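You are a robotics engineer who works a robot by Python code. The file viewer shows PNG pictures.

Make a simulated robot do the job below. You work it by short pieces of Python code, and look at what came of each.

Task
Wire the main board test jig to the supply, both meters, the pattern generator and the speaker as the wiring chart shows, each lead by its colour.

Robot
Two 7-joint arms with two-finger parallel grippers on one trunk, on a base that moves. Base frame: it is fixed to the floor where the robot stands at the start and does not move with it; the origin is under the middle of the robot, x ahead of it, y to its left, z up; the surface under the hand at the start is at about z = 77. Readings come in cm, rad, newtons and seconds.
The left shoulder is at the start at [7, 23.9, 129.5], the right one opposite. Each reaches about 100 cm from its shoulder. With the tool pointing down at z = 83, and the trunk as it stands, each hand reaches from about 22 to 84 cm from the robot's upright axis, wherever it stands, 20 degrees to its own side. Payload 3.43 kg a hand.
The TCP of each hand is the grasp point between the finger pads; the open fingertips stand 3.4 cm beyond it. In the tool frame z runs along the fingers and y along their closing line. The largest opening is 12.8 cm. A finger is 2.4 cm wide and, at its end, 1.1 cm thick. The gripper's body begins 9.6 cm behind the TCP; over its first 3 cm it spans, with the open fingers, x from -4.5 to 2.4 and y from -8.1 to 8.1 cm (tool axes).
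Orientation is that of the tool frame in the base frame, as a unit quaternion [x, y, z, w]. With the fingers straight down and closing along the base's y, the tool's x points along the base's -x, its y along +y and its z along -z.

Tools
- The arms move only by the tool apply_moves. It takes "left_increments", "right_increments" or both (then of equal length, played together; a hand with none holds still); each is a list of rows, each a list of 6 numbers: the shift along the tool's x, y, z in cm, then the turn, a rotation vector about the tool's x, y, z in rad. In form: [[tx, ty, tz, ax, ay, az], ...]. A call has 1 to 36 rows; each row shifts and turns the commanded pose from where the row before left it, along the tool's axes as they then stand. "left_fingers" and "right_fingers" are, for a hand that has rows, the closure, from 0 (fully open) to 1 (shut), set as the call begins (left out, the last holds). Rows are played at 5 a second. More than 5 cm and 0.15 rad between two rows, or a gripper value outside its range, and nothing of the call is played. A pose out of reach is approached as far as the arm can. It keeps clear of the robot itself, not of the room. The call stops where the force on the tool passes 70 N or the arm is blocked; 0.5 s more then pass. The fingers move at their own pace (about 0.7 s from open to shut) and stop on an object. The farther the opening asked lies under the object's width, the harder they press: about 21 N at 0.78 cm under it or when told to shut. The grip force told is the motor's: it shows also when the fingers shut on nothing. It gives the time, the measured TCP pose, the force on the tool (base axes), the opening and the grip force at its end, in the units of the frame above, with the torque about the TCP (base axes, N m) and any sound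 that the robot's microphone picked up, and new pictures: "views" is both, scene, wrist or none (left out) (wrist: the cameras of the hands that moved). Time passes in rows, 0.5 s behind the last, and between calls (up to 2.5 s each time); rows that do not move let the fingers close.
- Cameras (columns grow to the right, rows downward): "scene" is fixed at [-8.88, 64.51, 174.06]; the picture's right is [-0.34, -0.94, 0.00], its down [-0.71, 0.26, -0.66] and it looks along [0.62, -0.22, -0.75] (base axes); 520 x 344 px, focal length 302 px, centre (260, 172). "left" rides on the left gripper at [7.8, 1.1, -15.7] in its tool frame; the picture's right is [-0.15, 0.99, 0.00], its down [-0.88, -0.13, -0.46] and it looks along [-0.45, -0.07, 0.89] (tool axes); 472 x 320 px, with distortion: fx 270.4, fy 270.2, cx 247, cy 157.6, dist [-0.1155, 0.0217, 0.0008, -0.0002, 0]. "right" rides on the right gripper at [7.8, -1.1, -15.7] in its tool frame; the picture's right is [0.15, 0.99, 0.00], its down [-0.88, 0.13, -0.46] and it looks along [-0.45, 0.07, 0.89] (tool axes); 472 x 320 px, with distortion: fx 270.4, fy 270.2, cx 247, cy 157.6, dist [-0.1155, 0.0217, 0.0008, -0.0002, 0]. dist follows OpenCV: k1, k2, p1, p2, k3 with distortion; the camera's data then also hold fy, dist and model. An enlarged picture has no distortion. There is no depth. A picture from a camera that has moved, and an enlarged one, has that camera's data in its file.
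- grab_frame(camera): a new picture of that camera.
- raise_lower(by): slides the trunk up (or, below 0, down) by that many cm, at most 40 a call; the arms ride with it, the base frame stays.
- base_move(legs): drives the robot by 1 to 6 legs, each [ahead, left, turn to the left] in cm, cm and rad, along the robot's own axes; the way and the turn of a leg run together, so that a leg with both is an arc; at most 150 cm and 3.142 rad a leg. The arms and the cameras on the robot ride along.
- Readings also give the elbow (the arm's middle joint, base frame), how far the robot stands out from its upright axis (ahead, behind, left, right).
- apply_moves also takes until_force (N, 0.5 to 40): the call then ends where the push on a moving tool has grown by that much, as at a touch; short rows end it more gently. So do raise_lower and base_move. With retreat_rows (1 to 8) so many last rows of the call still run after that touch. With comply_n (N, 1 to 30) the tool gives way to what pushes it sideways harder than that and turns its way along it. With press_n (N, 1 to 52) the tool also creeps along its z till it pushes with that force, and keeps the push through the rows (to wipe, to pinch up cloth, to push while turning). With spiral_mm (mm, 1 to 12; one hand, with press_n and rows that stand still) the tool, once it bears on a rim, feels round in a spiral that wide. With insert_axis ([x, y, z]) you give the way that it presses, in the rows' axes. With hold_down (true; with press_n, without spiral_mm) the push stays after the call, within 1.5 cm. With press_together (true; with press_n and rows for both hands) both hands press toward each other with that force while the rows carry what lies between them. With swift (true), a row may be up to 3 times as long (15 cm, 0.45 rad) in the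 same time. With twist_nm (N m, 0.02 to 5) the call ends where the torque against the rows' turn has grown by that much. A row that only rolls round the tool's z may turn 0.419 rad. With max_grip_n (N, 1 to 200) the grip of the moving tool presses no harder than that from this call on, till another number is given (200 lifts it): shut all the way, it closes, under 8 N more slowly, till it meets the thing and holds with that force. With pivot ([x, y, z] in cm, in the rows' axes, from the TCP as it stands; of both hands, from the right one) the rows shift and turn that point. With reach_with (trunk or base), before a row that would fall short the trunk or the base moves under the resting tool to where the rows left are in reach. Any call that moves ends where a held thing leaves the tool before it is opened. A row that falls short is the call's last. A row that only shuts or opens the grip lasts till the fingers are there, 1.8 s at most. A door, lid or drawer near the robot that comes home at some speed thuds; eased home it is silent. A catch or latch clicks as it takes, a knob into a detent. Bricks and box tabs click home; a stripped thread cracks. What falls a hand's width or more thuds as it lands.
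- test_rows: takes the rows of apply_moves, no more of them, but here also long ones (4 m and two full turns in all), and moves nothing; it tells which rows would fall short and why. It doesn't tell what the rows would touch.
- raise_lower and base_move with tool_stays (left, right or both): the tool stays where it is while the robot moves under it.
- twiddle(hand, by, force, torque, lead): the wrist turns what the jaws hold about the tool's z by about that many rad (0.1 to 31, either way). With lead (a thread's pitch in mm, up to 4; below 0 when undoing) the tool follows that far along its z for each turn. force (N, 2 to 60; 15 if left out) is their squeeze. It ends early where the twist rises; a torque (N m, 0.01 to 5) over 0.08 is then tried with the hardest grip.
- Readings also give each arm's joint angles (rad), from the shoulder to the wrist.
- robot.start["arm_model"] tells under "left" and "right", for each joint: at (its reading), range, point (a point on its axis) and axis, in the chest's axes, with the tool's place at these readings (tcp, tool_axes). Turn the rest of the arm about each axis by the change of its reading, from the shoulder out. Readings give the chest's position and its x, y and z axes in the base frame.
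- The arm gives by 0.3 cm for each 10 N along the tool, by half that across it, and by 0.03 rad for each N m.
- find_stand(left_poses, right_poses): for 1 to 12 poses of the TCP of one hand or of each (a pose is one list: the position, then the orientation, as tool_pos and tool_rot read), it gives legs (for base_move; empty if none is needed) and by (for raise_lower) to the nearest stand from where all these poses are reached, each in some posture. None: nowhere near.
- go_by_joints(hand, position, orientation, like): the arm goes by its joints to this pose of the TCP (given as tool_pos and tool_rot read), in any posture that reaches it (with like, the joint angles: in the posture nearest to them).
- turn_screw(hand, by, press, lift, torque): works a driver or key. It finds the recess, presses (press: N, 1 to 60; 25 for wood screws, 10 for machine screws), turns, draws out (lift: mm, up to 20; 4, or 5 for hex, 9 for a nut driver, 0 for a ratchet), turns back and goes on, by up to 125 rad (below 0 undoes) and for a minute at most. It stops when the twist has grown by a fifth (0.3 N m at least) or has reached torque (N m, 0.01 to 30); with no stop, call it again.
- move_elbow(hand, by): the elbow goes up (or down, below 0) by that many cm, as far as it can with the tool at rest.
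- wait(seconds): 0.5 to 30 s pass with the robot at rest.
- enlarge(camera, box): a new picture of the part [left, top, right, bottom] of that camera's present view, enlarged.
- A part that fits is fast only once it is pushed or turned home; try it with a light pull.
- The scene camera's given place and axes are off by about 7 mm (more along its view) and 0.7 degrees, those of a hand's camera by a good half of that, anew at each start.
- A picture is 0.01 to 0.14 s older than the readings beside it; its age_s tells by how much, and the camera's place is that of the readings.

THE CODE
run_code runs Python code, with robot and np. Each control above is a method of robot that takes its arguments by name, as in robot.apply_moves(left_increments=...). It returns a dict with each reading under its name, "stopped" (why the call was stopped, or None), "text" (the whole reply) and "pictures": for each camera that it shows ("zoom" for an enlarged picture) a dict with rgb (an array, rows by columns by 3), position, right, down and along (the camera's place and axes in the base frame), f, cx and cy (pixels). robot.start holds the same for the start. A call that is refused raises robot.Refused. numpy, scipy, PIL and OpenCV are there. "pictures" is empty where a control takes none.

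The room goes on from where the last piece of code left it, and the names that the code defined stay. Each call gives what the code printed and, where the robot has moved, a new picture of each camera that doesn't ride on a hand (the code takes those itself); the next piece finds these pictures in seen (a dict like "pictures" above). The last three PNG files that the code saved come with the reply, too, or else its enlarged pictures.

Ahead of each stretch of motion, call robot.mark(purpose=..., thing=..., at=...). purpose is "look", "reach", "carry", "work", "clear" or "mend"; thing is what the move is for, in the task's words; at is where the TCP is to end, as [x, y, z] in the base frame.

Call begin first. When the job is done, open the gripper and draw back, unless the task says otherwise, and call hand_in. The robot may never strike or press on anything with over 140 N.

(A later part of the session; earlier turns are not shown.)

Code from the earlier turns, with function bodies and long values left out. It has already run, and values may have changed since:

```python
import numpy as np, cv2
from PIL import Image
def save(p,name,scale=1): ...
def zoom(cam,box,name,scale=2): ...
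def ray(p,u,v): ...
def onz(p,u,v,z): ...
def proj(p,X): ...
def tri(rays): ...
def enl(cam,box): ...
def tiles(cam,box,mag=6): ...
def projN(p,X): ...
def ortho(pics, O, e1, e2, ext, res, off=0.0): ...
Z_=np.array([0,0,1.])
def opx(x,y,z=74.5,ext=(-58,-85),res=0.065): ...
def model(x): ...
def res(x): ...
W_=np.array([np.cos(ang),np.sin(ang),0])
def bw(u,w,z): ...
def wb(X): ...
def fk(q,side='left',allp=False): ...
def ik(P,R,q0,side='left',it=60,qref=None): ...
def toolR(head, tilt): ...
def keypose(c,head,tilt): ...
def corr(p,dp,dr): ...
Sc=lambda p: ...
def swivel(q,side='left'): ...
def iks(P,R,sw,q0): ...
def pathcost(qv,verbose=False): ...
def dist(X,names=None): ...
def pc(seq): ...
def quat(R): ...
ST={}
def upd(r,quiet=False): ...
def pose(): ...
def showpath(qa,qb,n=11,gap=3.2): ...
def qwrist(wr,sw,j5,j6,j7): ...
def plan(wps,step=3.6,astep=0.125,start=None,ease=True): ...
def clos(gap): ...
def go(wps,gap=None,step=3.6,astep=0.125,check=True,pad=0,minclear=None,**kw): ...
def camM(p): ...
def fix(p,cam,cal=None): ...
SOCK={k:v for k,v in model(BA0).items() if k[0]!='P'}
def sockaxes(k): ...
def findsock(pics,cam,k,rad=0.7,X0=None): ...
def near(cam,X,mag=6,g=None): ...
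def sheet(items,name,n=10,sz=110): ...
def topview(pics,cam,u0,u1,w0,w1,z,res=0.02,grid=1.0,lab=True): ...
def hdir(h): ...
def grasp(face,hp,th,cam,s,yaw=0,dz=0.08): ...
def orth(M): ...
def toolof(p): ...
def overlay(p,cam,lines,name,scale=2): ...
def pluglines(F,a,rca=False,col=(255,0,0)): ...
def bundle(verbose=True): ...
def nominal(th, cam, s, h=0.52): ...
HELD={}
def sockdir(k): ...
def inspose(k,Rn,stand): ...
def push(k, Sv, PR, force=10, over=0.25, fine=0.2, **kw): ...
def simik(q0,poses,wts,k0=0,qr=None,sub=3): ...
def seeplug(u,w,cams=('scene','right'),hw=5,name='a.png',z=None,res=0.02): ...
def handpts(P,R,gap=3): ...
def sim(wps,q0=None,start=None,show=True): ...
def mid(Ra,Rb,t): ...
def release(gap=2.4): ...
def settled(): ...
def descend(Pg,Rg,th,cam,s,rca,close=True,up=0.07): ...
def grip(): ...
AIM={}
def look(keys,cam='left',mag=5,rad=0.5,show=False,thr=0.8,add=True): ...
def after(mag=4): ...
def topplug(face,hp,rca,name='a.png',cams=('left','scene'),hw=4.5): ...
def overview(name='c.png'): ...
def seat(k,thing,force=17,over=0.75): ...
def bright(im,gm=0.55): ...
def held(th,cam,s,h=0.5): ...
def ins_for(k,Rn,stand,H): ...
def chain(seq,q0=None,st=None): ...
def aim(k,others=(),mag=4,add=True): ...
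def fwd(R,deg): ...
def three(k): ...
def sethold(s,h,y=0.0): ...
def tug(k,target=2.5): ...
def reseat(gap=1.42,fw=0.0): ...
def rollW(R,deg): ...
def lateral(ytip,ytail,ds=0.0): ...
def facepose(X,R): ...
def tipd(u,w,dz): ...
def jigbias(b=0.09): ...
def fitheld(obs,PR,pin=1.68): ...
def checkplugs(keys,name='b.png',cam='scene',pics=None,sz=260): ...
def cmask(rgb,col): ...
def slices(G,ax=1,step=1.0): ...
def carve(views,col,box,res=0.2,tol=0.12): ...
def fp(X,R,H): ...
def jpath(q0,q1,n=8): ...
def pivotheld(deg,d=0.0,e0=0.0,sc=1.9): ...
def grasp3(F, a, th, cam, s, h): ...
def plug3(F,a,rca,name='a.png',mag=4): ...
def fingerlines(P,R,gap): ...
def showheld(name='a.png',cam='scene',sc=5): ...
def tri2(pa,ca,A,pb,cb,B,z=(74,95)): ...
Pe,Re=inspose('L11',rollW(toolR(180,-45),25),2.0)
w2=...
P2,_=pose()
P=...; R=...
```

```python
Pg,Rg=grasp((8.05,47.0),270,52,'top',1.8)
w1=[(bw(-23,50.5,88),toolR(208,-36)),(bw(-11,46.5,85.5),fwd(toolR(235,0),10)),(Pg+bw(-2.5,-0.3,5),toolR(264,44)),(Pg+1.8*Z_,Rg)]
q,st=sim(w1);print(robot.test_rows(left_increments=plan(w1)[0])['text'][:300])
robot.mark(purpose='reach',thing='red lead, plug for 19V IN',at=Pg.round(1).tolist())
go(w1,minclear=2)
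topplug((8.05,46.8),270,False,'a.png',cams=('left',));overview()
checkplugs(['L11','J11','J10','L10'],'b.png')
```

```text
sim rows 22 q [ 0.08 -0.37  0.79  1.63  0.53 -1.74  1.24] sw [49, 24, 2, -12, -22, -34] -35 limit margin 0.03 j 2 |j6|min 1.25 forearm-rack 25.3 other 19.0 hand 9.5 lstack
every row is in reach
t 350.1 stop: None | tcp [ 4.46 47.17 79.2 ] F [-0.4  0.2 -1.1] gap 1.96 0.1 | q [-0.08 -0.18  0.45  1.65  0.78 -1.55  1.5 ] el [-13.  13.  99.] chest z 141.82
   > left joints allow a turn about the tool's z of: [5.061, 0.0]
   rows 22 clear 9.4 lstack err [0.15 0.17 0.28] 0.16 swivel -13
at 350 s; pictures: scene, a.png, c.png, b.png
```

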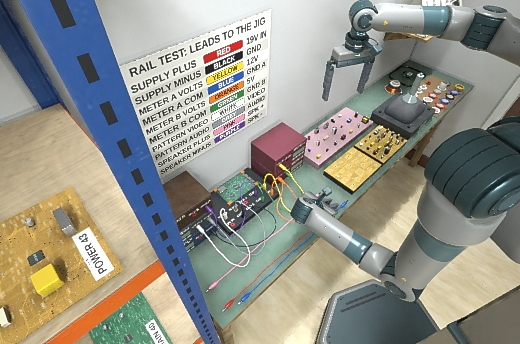

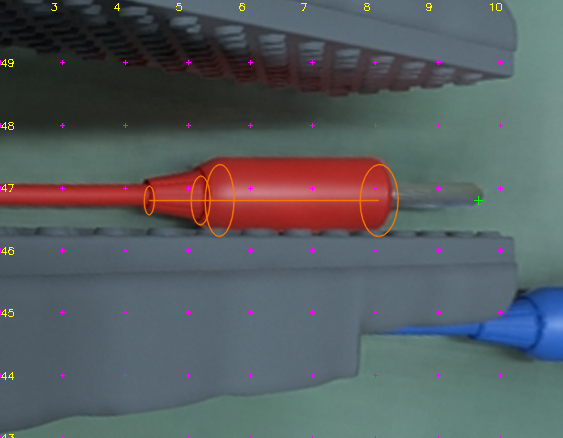

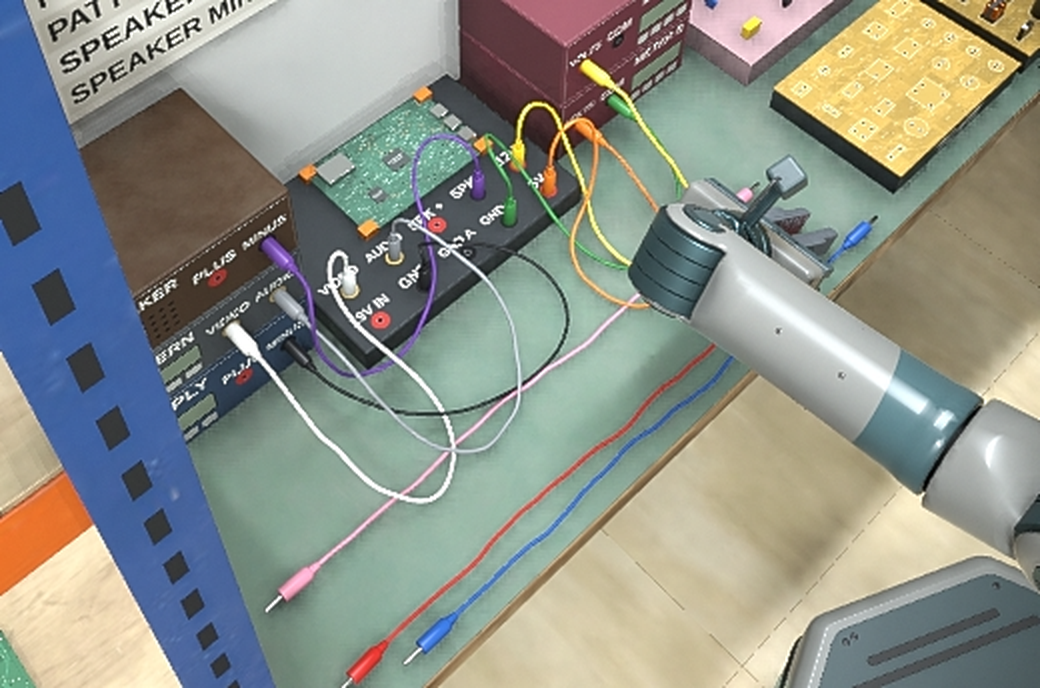

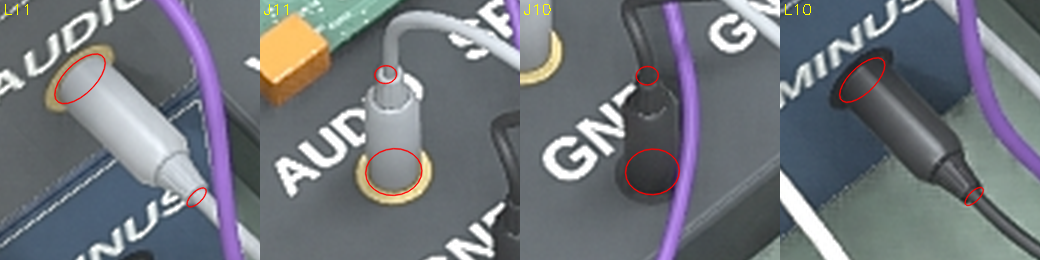

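```python
Pg,Rg=grasp((8.05,47.08),270,52,'top',1.8)
print(descend(Pg,Rg,52,'top',1.8,False))
ps=near('scene',bw(-27,62,80),4.5);save(ps,'b.png',2)
```

```text
t 352.9 stop: None | tcp [ 4.09 46.98 77.23] F [0.5 1.1 1. ] gap 1.96 0.1 | q [-0.08 -0.17  0.45  1.59  0.79 -1.52  1.45] el [-14.  14.  99.] chest z 141.82
   > left joints allow a turn about the tool's z of: [4.887, 0.0]
   > a touch in row 9; it went on from row 13
corner [ 6.23 46.96 74.16] err [-0.02 -0.13  0.08]
gap 1.07 21.5 [-1.2  0.1 -0.6]
True
at 354 s; pictures: scene, a.png, b.png
```

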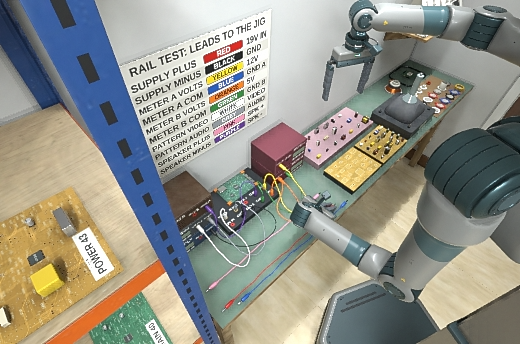

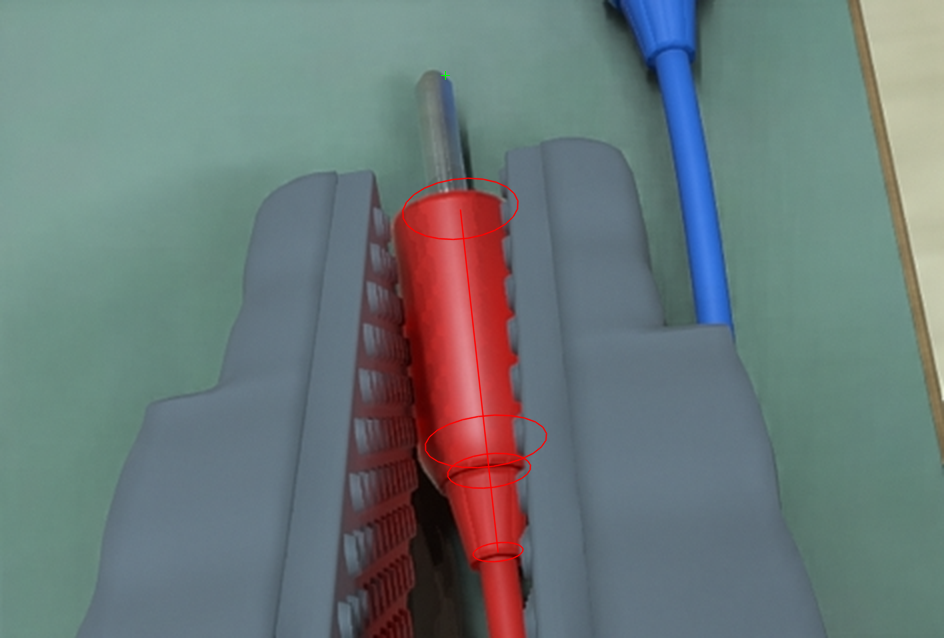

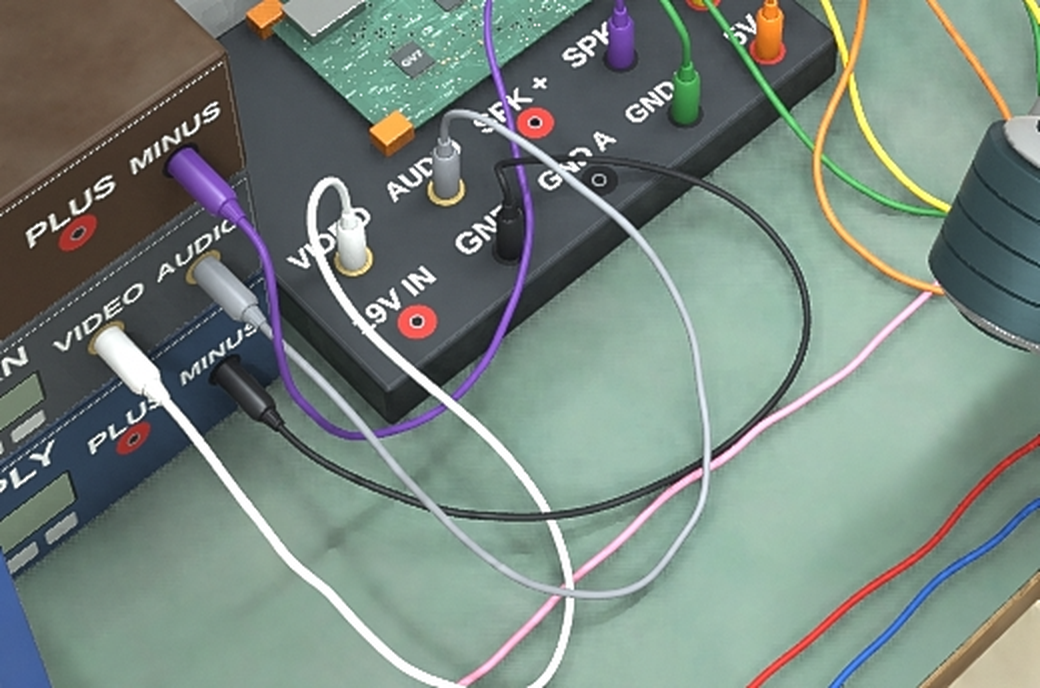

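```python
sethold(1.78,0.47,-0.05);lateral(-0.08,0.03)
P,R=pose()
Pe,Re=inspose('J00',toolR(200,-38),2.4)
w2=[facepose((7.0,47.6,78),mid(R,toolR(265,-38),0.2)),facepose((-1,49.5,81.5),fwd(toolR(255,-8),14)),facepose((-14,51.5,83.5),fwd(toolR(232,-33),8)),facepose((-25.5,56.5,84.5),toolR(208,-38)),facepose((-27.6,65,83),Re),(Pe,Re)]
q2,_=sim(w2)
robot.mark(purpose='carry',thing='red lead, plug for 19V IN',at=Pe.round(1).tolist())
go(w2,minclear=1.5,pad=1)
aim('J00',['J21','J20']);overview()
save(robot.grab_frame(camera='left')['pictures']['left'],'b.png',2)
```

```text
sim rows 23 q [-0.14  0.63 -0.19  1.78 -0.04 -1.22  1.18] sw [-13, -15, -11, 1, 30, 55] 56 limit margin 0.21 j 6 |j6|min 1.22 forearm-rack 19.0 other 19.8 hand 2.4 jig
t 358.7 stop: None | tcp [-27.5   64.82  83.11] F [ 1.   0.5 -0.1] gap 1.06 21.7 | q [-0.15  0.64 -0.2   1.81 -0.05 -1.23  1.21] el [-43.  25. 107.] chest z 141.71
   > left joints allow a turn about the tool's z of: [5.585, -2.618]
   rows 24 clear 2.4 jig err [-0.03 -0.01 -0.04] 0.49 swivel 57
J00 0.91 [ 0.05 -0.08  0.  ] | J21 0.59 [-0.03 -0.1   0.  ] | J20 0.96 [-0.03 -0.07  0.  ] | 
offset [ 0.05 -0.08  0.  ] lat [ 0.11 -0.07  0.  ] dist 2.23 axis [-0.001  0.003 -1.   ]
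at 359 s; pictures: scene, a.png, c.png, b.png
```

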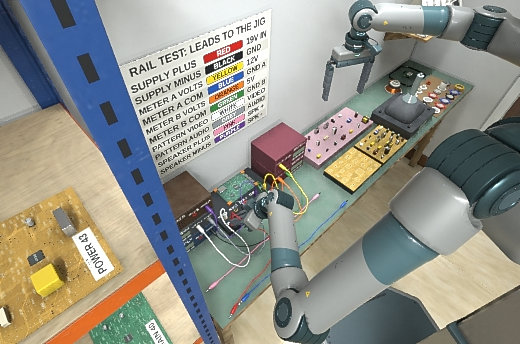

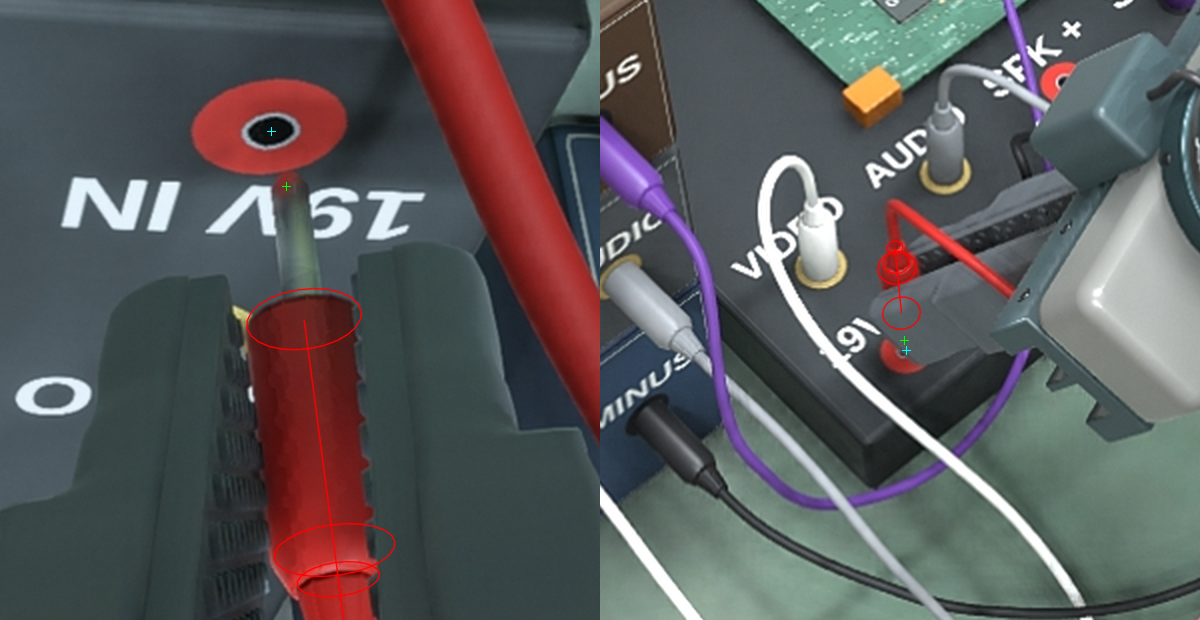

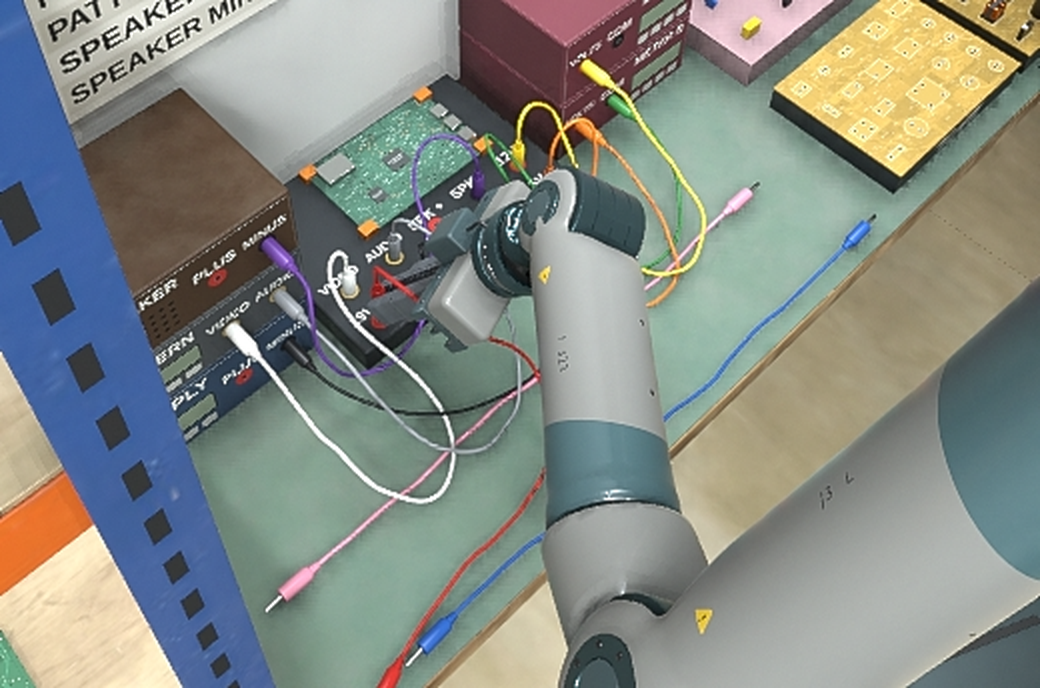

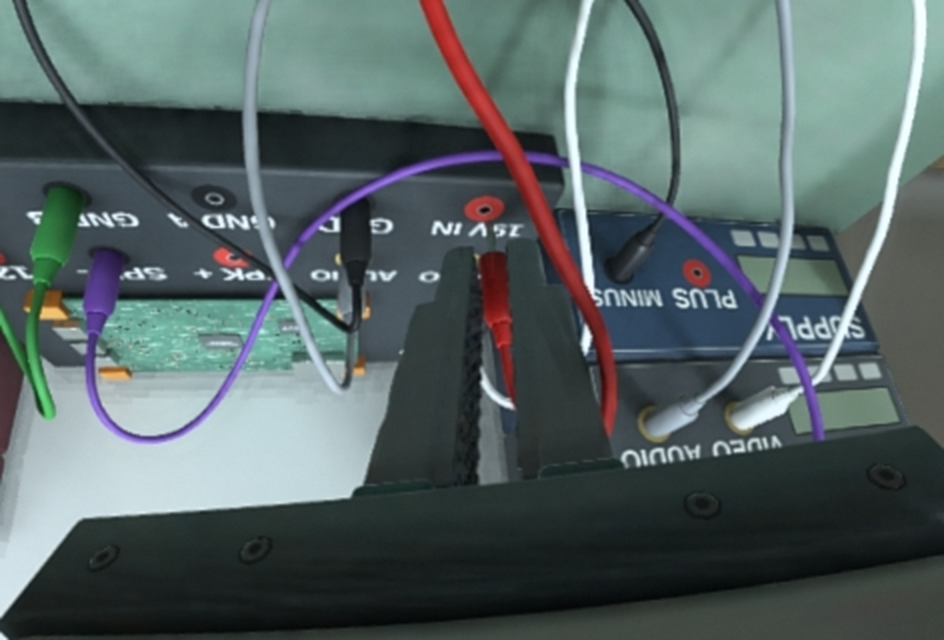

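```python
lateral(0.03,-0.02);jigbias(0.05)
ok=seat('J00','red lead into 19V IN',force=22,over=0.7)
topplug((-48.6,44.0),105,False,'b.png',cams=('scene',),hw=6)
save(near('scene',bw(-44,45,74.5),6),'c.png',2)
```

```text
lateral [ 0.11 -0.02  0.  ] to go 2.33
t 361.7 stop: stopped in row 13 (left hand): the force on the tool changed by as much as was asked; the commanded pose now lies on the row's line, as far along as the tool got | tcp [-27.49  64.96  82.05] F [-0.5  3.   2.3] gap 1.06 21.2 | q [-0.15  0.64 -0.22  1.78 -0.07 -1.19  1.23] el [-43.  24. 107.] chest z 141.66
   > left joints allow a turn about the tool's z of: [5.585, -2.618]
   > stopped in row 13 (left hand): the force on the tool changed by as much as was asked; the commanded pose now lies on the row's line, as far along as the tool got
left to go 1.45 lat [ 0.07 -0.23  0.  ] torque [ 0.108 -0.004 -0.01 ]
NOT SEATED
at 362 s; pictures: scene, a.png, b.png, c.png
```

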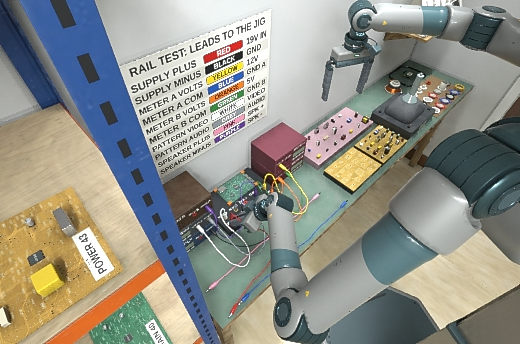

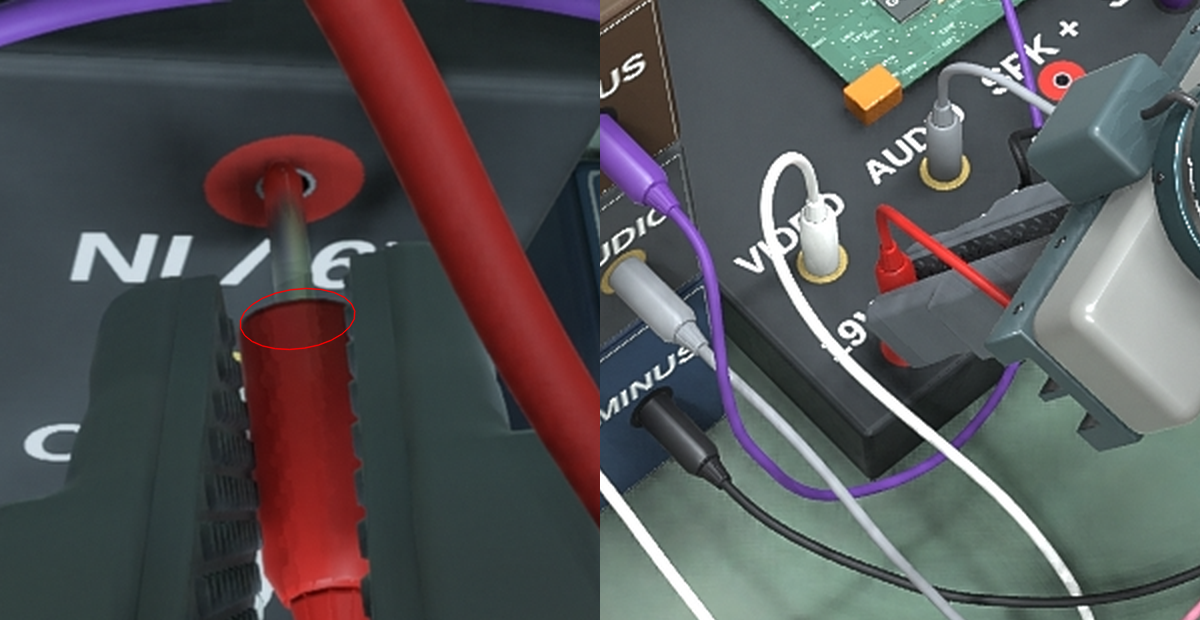

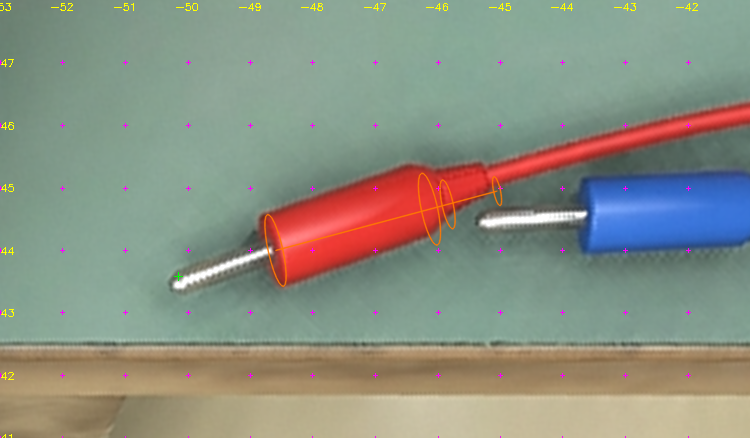

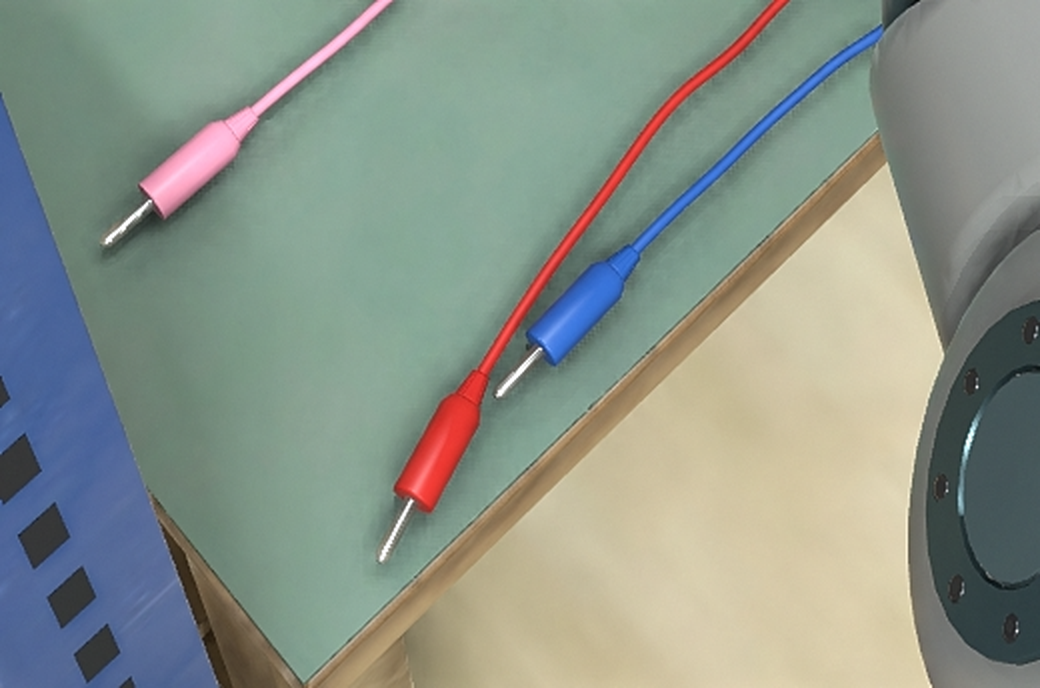

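```python
H0=dict(HELD)
pivotheld(7.5,-0.14,0.0)
g=look(['J00','J20'],add=False);P,R=toolof(g);F=P+R@HELD['F'];a=R@HELD['a'];T=F+1.68*a
S=SOCK['J00']+AIM['offs']['J00'][0]
print('tip model',wb(T).round(2),'socket seen',wb(S).round(2),'aimed',wb(AIM['S']).round(2),'axis',wb(a).round(3))
p=near('left',F,4,g);im=overlay(p,'left',pluglines(F,a,False)+[([S],(0,255,255))],None,3);Image.fromarray(im[100:960,400:1020]).save('a.png')
showheld('b.png')
```

```text
J00 0.53 [ 0.11 -0.18  0.  ] | J20 0.96 [ 0.07 -0.12  0.  ] | 
tip model [-28.14  66.99  76.9 ] socket seen [-28.22  67.07  77.03] aimed [-28.29  67.22  76.93] axis [ 0.036 -0.11  -0.993]
at 362 s; pictures: a.png, b.png
```

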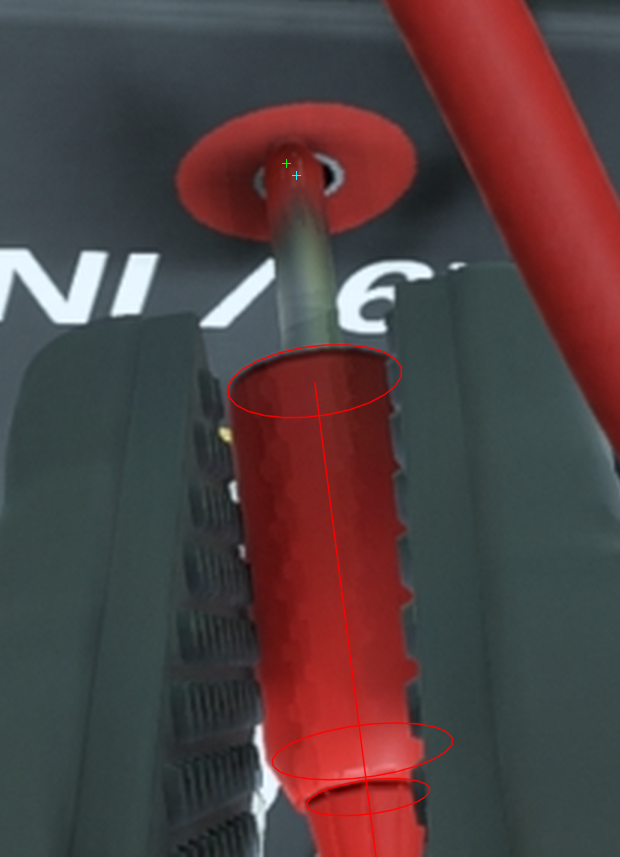

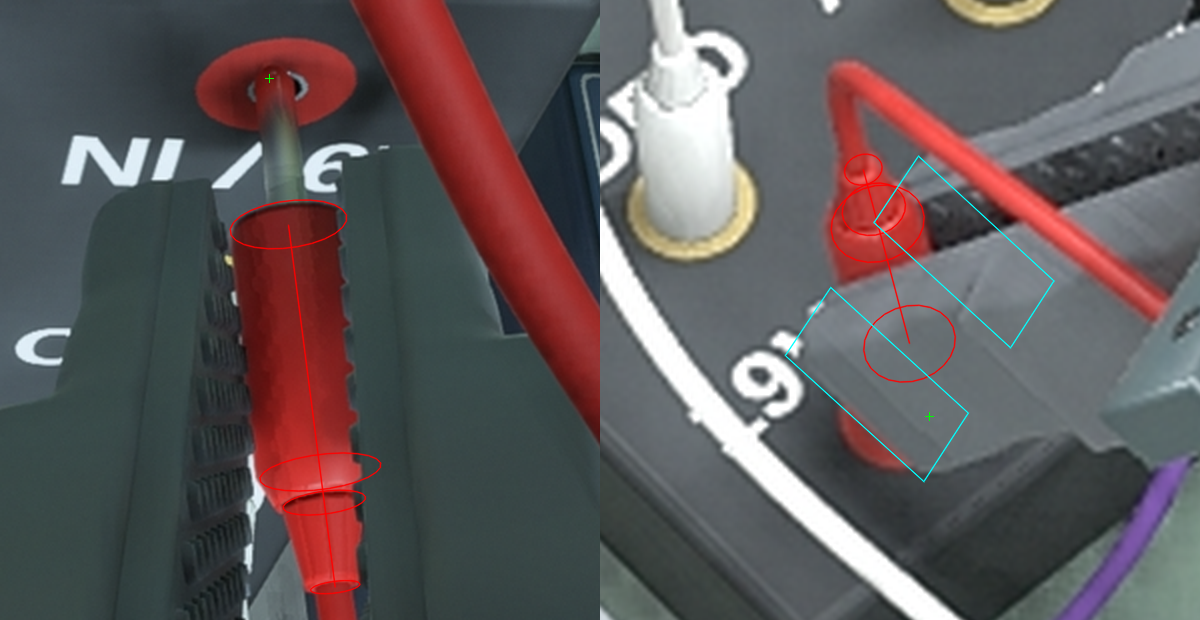

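```python
P,R=settled();a=R@HELD['a'];T=P+R@HELD['F']+1.68*a
_,Re=inspose('J00',R,2);Tn=T+bw(-0.16,0.29,0.12);Pn=Tn-Re@(HELD['F']+1.68*HELD['a'])
Rm=mid(R,Re,0.5);Pm=T+bw(-0.08,0.15,0.35)-Rm@(HELD['F']+1.68*HELD['a'])
robot.mark(purpose='mend',thing='red lead into 19V IN',at=Pn.round(1).tolist())
rows,_=plan([(P+0.3*Z_,R),(Pm,Rm),(Pn,Re)],0.35,0.04)
r=upd(robot.apply_moves(left_increments=rows+[[0]*6]))
def tipview(k,others,pin=1.68):
    g=look([k]+others,add=False);P,R=toolof(g);F=P+R@HELD['F'];a=R@HELD['a'];T=F+pin*a
    good=[v for v,s_ in AIM['offs'].values() if s_>0.8];S=SOCK[k]+(np.mean(good,0) if good else 0)
    print('tip model',wb(T).round(2),'socket seen',wb(S).round(2),'axis',wb(a).round(3))
    p=near('left',T,6,g);im=overlay(p,'left',pluglines(F,a,HELD['rca']),None,3);Image.fromarray(im[100:860,300:1120]).save('a.png')
tipview('J00',['J20'])
```

```text
t 363.2 stop: None | tcp [-27.23  64.38  81.87] F [1.  0.3 0.5] gap 1.06 21.2 | q [-0.19  0.6  -0.22  1.78 -0.23 -1.14  1.3 ] el [-42.  23. 106.] chest z 141.72
   > left joints allow a turn about the tool's z of: [5.76, -2.443]
J00 0.32 [0.04 0.08 0.  ] | J20 0.94 [0.02 0.08 0.  ] | 
tip model [-28.23  66.9   77.01] socket seen [-28.31  67.33  77.03] axis [ 0.005 -0.012 -1.   ]
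at 363 s; pictures: scene, a.png
```

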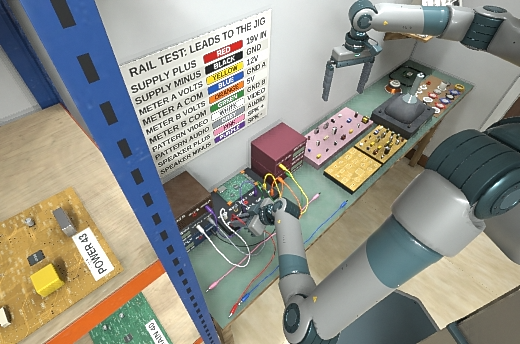

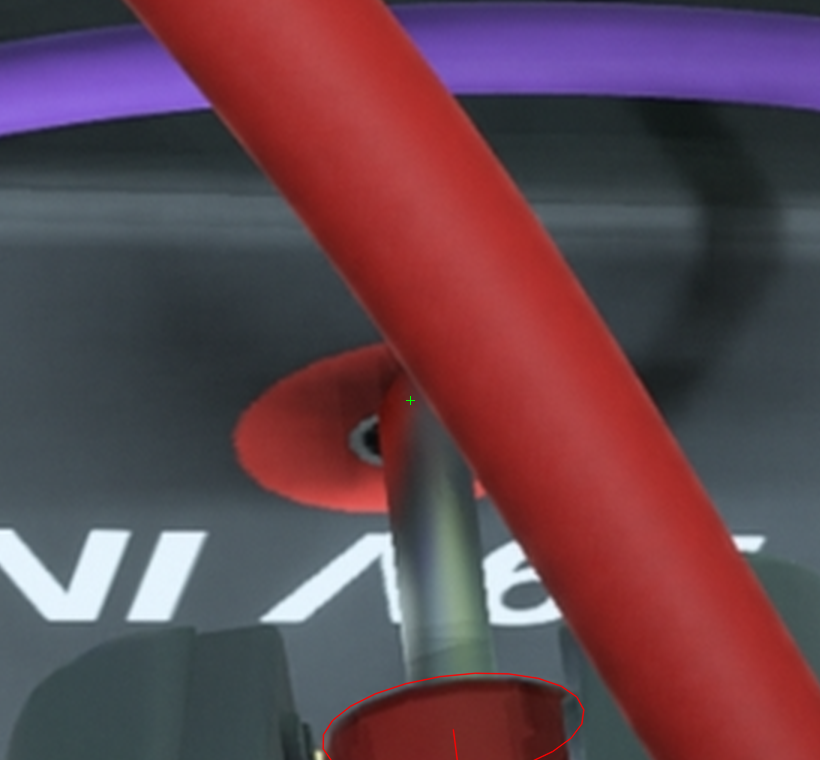

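```python
P,R=pose();f=hdir(200);d=-0.62*f
r=upd(robot.apply_moves(left_increments=[[*(R.T@(d/2+0.03*Z_)),0,0,0],[*(R.T@(d/2-0.03*Z_)),0,0,0],[0]*6]))
tipview('J00',['J20'])
```

```text
t 364.1 stop: None | tcp [-27.5   64.87  81.88] F [-0.2 -0.9 -1.2] gap 1.06 20.8 | q [-0.18  0.6  -0.22  1.76 -0.22 -1.14  1.29] el [-42.  23. 106.] chest z 141.71
   > left joints allow a turn about the tool's z of: [5.76, -2.443]
J00 0.55 [0.03 0.07 0.  ] | J20 0.95 [0.06 0.07 0.  ] | 
tip model [-28.41  67.49  76.94] socket seen [-28.27  67.32  77.03] axis [ 0.004 -0.018 -1.   ]
at 364 s; pictures: scene, a.png
```

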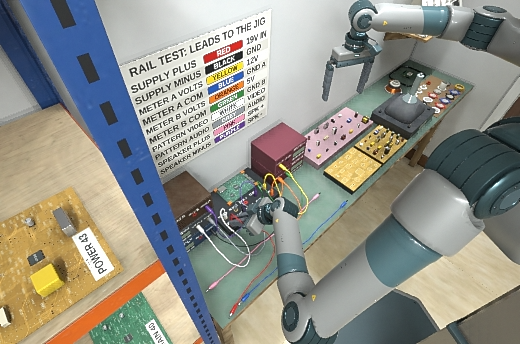

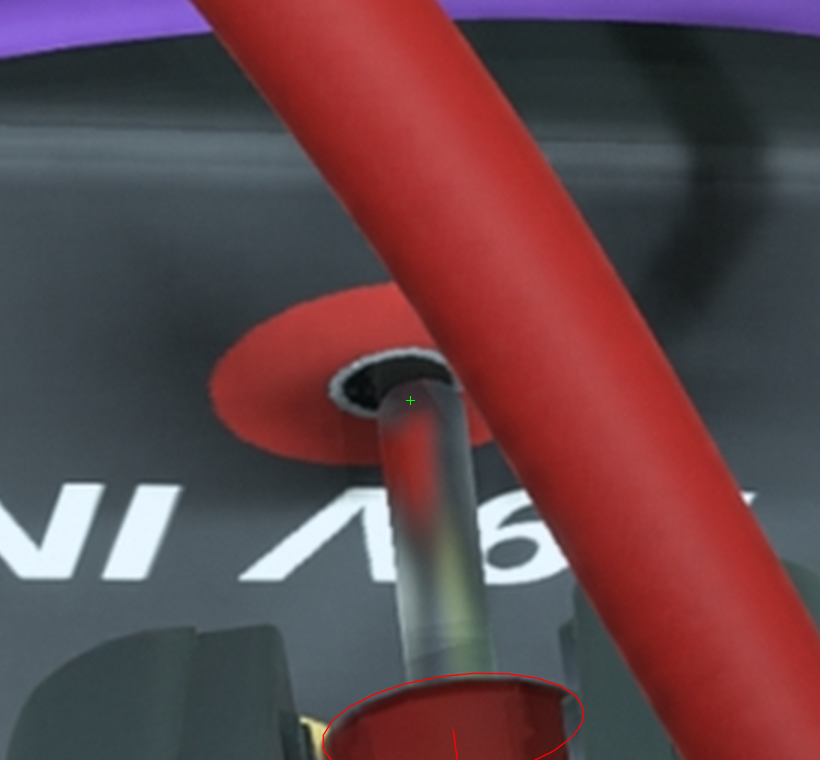

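```python
P,R=pose();d=0.09*hdir(200)-0.07*R[:,1]
robot.mark(purpose='work',thing='red lead into 19V IN',at=(P-1.65*Z_).round(1).tolist())
r=upd(robot.apply_moves(left_increments=[[*(R.T@(d-0.1*Z_)),0,0,0]]+[[*(R.T@(-0.2*Z_)),0,0,0]]*4,until_force=6))
P1,_=pose()
if not r['stopped'] and (P-P1)[2]>0.55:
    r=upd(robot.apply_moves(left_increments=[[*(R.T@(-0.22*Z_)),0,0,0]]*6,until_force=20))
    if 'snap' in r['text']: tug('J00')
after()
```

```text
t 365.6 stop: None | tcp [-27.39  64.79  81.  ] F [ 0.5 -2.8  4. ] gap 1.06 21.0 | q [-0.17  0.59 -0.22  1.74 -0.23 -1.12  1.29] el [-41.  23. 106.] chest z 141.72
   > left joints allow a turn about the tool's z of: [5.76, -2.443]
t 367.2 stop: None | tcp [-27.31  64.74  80.24] F [ 0.3 -6.7 14.2] gap 1.06 21.1 | q [-0.17  0.58 -0.22  1.71 -0.26 -1.09  1.3 ] el [-41.  23. 106.] chest z 141.77
   > left joints allow a turn about the tool's z of: [5.76, -2.443]
   > heard: snap
tug: pull 4.5 moved -0.04 []
at 368 s; pictures: scene, a.png
```

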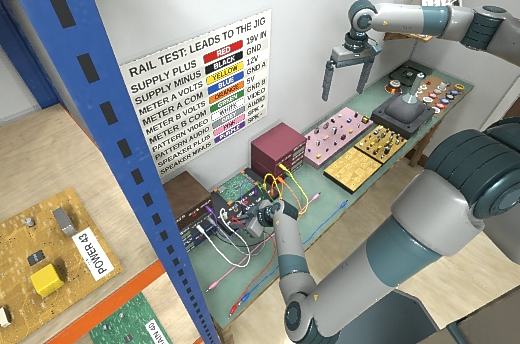

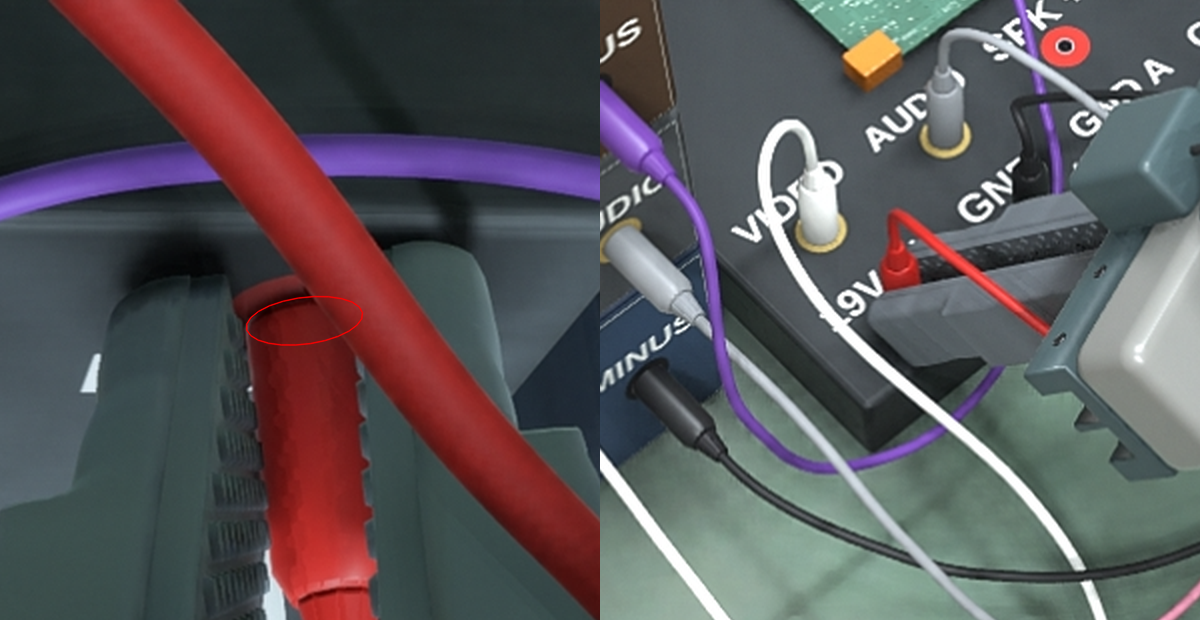

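```python
P,R=pose()
Pn=P-9.5*R[:,2]+bw(0,-1.0,0)
robot.mark(purpose='clear',thing='red lead',at=Pn.round(1).tolist())
release(1.9)
go([(P-3*R[:,2],R),(Pn,R)],step=3.0)
overview()
gl=robot.grab_frame(camera='left')['pictures']['left'];save(gl,'b.png',2)
topplug((-48.7,44.0),109,False,'a.png',cams=('scene',),hw=6)
```

```text
t 370.8 stop: None | tcp [-24.64  57.87  87.28] F [-0.1  0.8 -0.1] gap 1.85 0.1 | q [-0.3   0.58 -0.2   2.07 -0.27 -1.34  1.27] el [-43.  18. 106.] chest z 141.65
   > left joints allow a turn about the tool's z of: [5.76, -2.094]
   rows 5 clear 0.8 jig err [0.29 0.26 0.21] 0.28 swivel 53
at 371 s; pictures: scene, c.png, b.png, a.png
```

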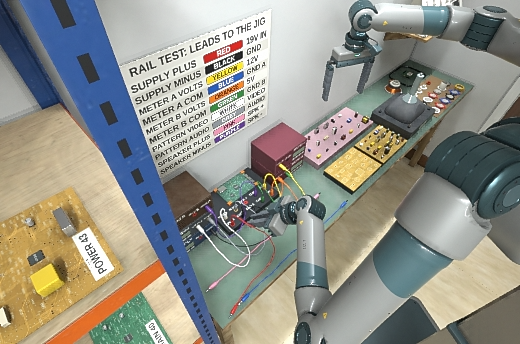

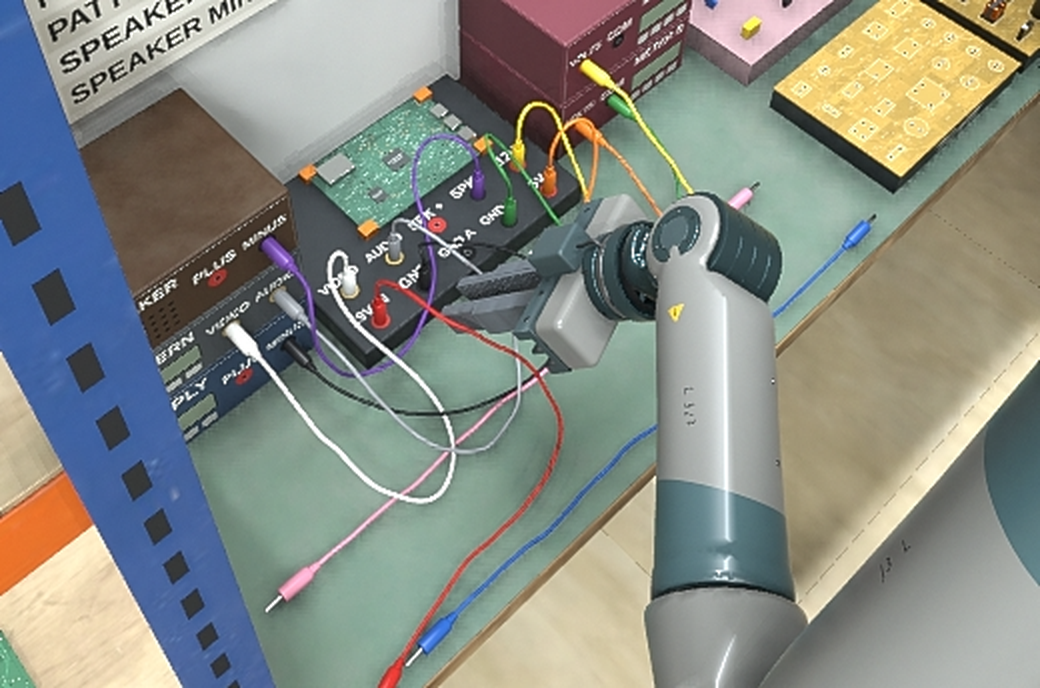

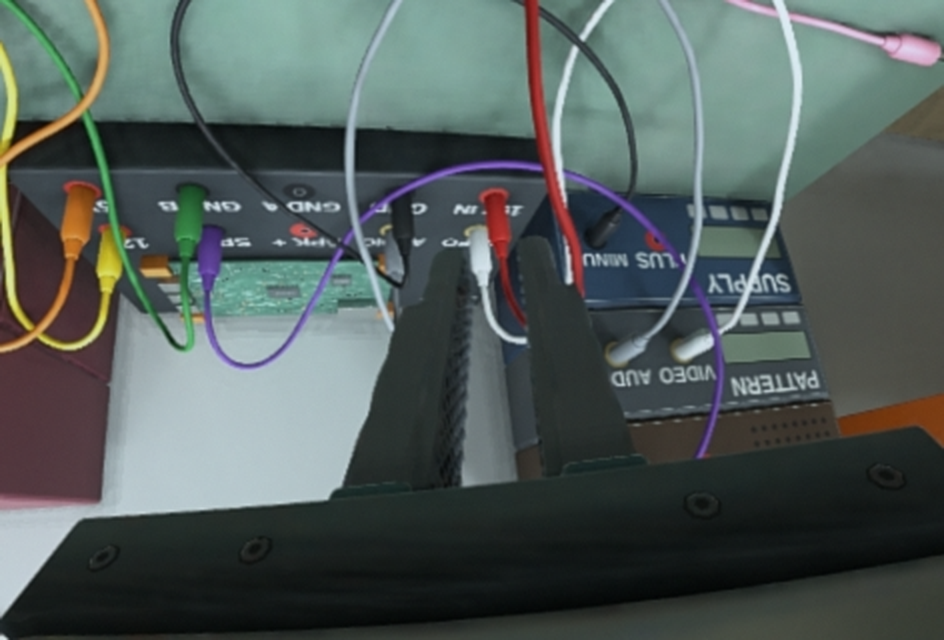

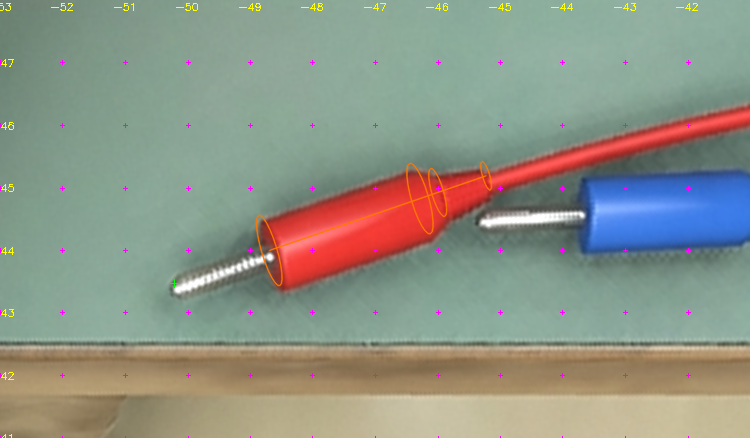

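```python
Pg,Rg=grasp((-48.62,43.95),109,45,'bottom',2.05,yaw=-3)
P,R=pose();q0=np.array(ST['left_joint angles'])
w1=[(P-3.5*R[:,2]+bw(0,-0.5,0.5),R),(bw(-33,47,90.5),toolR(245,-38)),(Pg+bw(1.5,0.3,7),toolR(282,-44)),(Pg+2.0*Z_,Rg)]
H=held(45,'bottom',2.05,0.52)
Pe,Re=ins_for('L00',rollW(toolR(180,-45),20),2.6,H)
w2=[fp((-47.8,45.5,77.5),toolR(275,-45),H),fp((-42,50,81.5),toolR(230,-45),H),fp((-37.3,56.5,81),rollW(toolR(192,-45),14),H),fp((-38.5,62.5,78.3),Re,H),(Pe,Re)]
for sw in (53,35,20):
    q1,c=iks(P,R,sw,q0);print('sw',sw,'dz',(fk(q1,allp=True)[2][3]-fk(q0,allp=True)[2][3])[2].round(1))
    q,st=sim(w1+[(Pg,Rg)],q1);sim(w2,q,(Pg,Rg))
```

```text
sw 53 dz 0.0
sim rows 16 q [-0.19  0.26  0.32  1.57 -0.43 -1.77  1.93] sw [52, 41, 36, 34, 31, 30] 30 limit margin 0.07 j 6 |j6|min 1.4 forearm-rack 23.1 other 19.5 hand 6.9 rack
sim rows 18 q [-0.31  0.86 -0.29  1.64 -0.25 -0.87  1.14] sw [32, 40, 53, 66, 79, 90] 88 limit margin 0.24 j 6 |j6|min 0.87 forearm-rack 12.8 other 20.8 hand 3.0 lstack
sw 35 dz -3.7
sim rows 16 q [-0.11  0.09  0.54  1.57 -0.64 -1.65  1.73] sw [34, 22, 17, 15, 14, 13] 13 limit margin 0.2 j 6 |j6|min 1.31 forearm-rack 26.9 other 19.5 hand 6.9 rack
sim rows 18 q [-0.35  0.71 -0.07  1.64 -0.22 -0.82  0.88] sw [14, 22, 34, 47, 61, 75] 74 limit margin 0.36 j 6 |j6|min 0.82 forearm-rack 15.6 other 20.8 hand 3.0 lstack
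sw 20 dz -5.8
sim rows 16 q [-0.03 -0.03  0.72  1.57 -0.79 -1.53  1.59] sw [19, 6, 2, 0, -1, -1] -1 limit margin 0.28 j 4 |j6|min 1.23 forearm-rack 26.9 other 19.5 hand 6.9 rack
sim rows 18 q [-0.35  0.57  0.08  1.64 -0.18 -0.79  0.65] sw [0, 7, 19, 32, 47, 62] 62 limit margin 0.35 j 2 |j6|min 0.79 forearm-rack 18.1 other 20.8 hand 3.0 lstack
at 371 s; pictures: none, as the robot has not moved
```

```python
robot.mark(purpose='reach',thing='red lead, plug for SUPPLY PLUS',at=Pg.round(1).tolist())
go(w1,gap=2.2,minclear=2,pad=1)
plug3(bw(-48.68,43.93,74.59),hdir(109),False,'b.png');topplug((-48.68,43.93),109,False,'a.png',cams=('left',));overview()
P,R=settled();print('corner',wb(P+R@[1.2,0,3.4]).round(2))
```

```text
t 374.6 stop: None | tcp [-45.41  44.89  79.43] F [-0.2  0.6 -0.1] gap 2.15 0.1 | q [-0.14  0.1   0.52  1.64 -0.62 -1.71  1.71] el [-26.  16.  99.] chest z 141.7
   > left joints allow a turn about the tool's z of: [5.934, -1.571]
   rows 17 clear 7.1 rack err [-0.22 -0.16  0.1 ] 0.74 swivel 15
corner [-47.02  44.27  76.19]
at 375 s; pictures: scene, b.png, a.png, c.png
```

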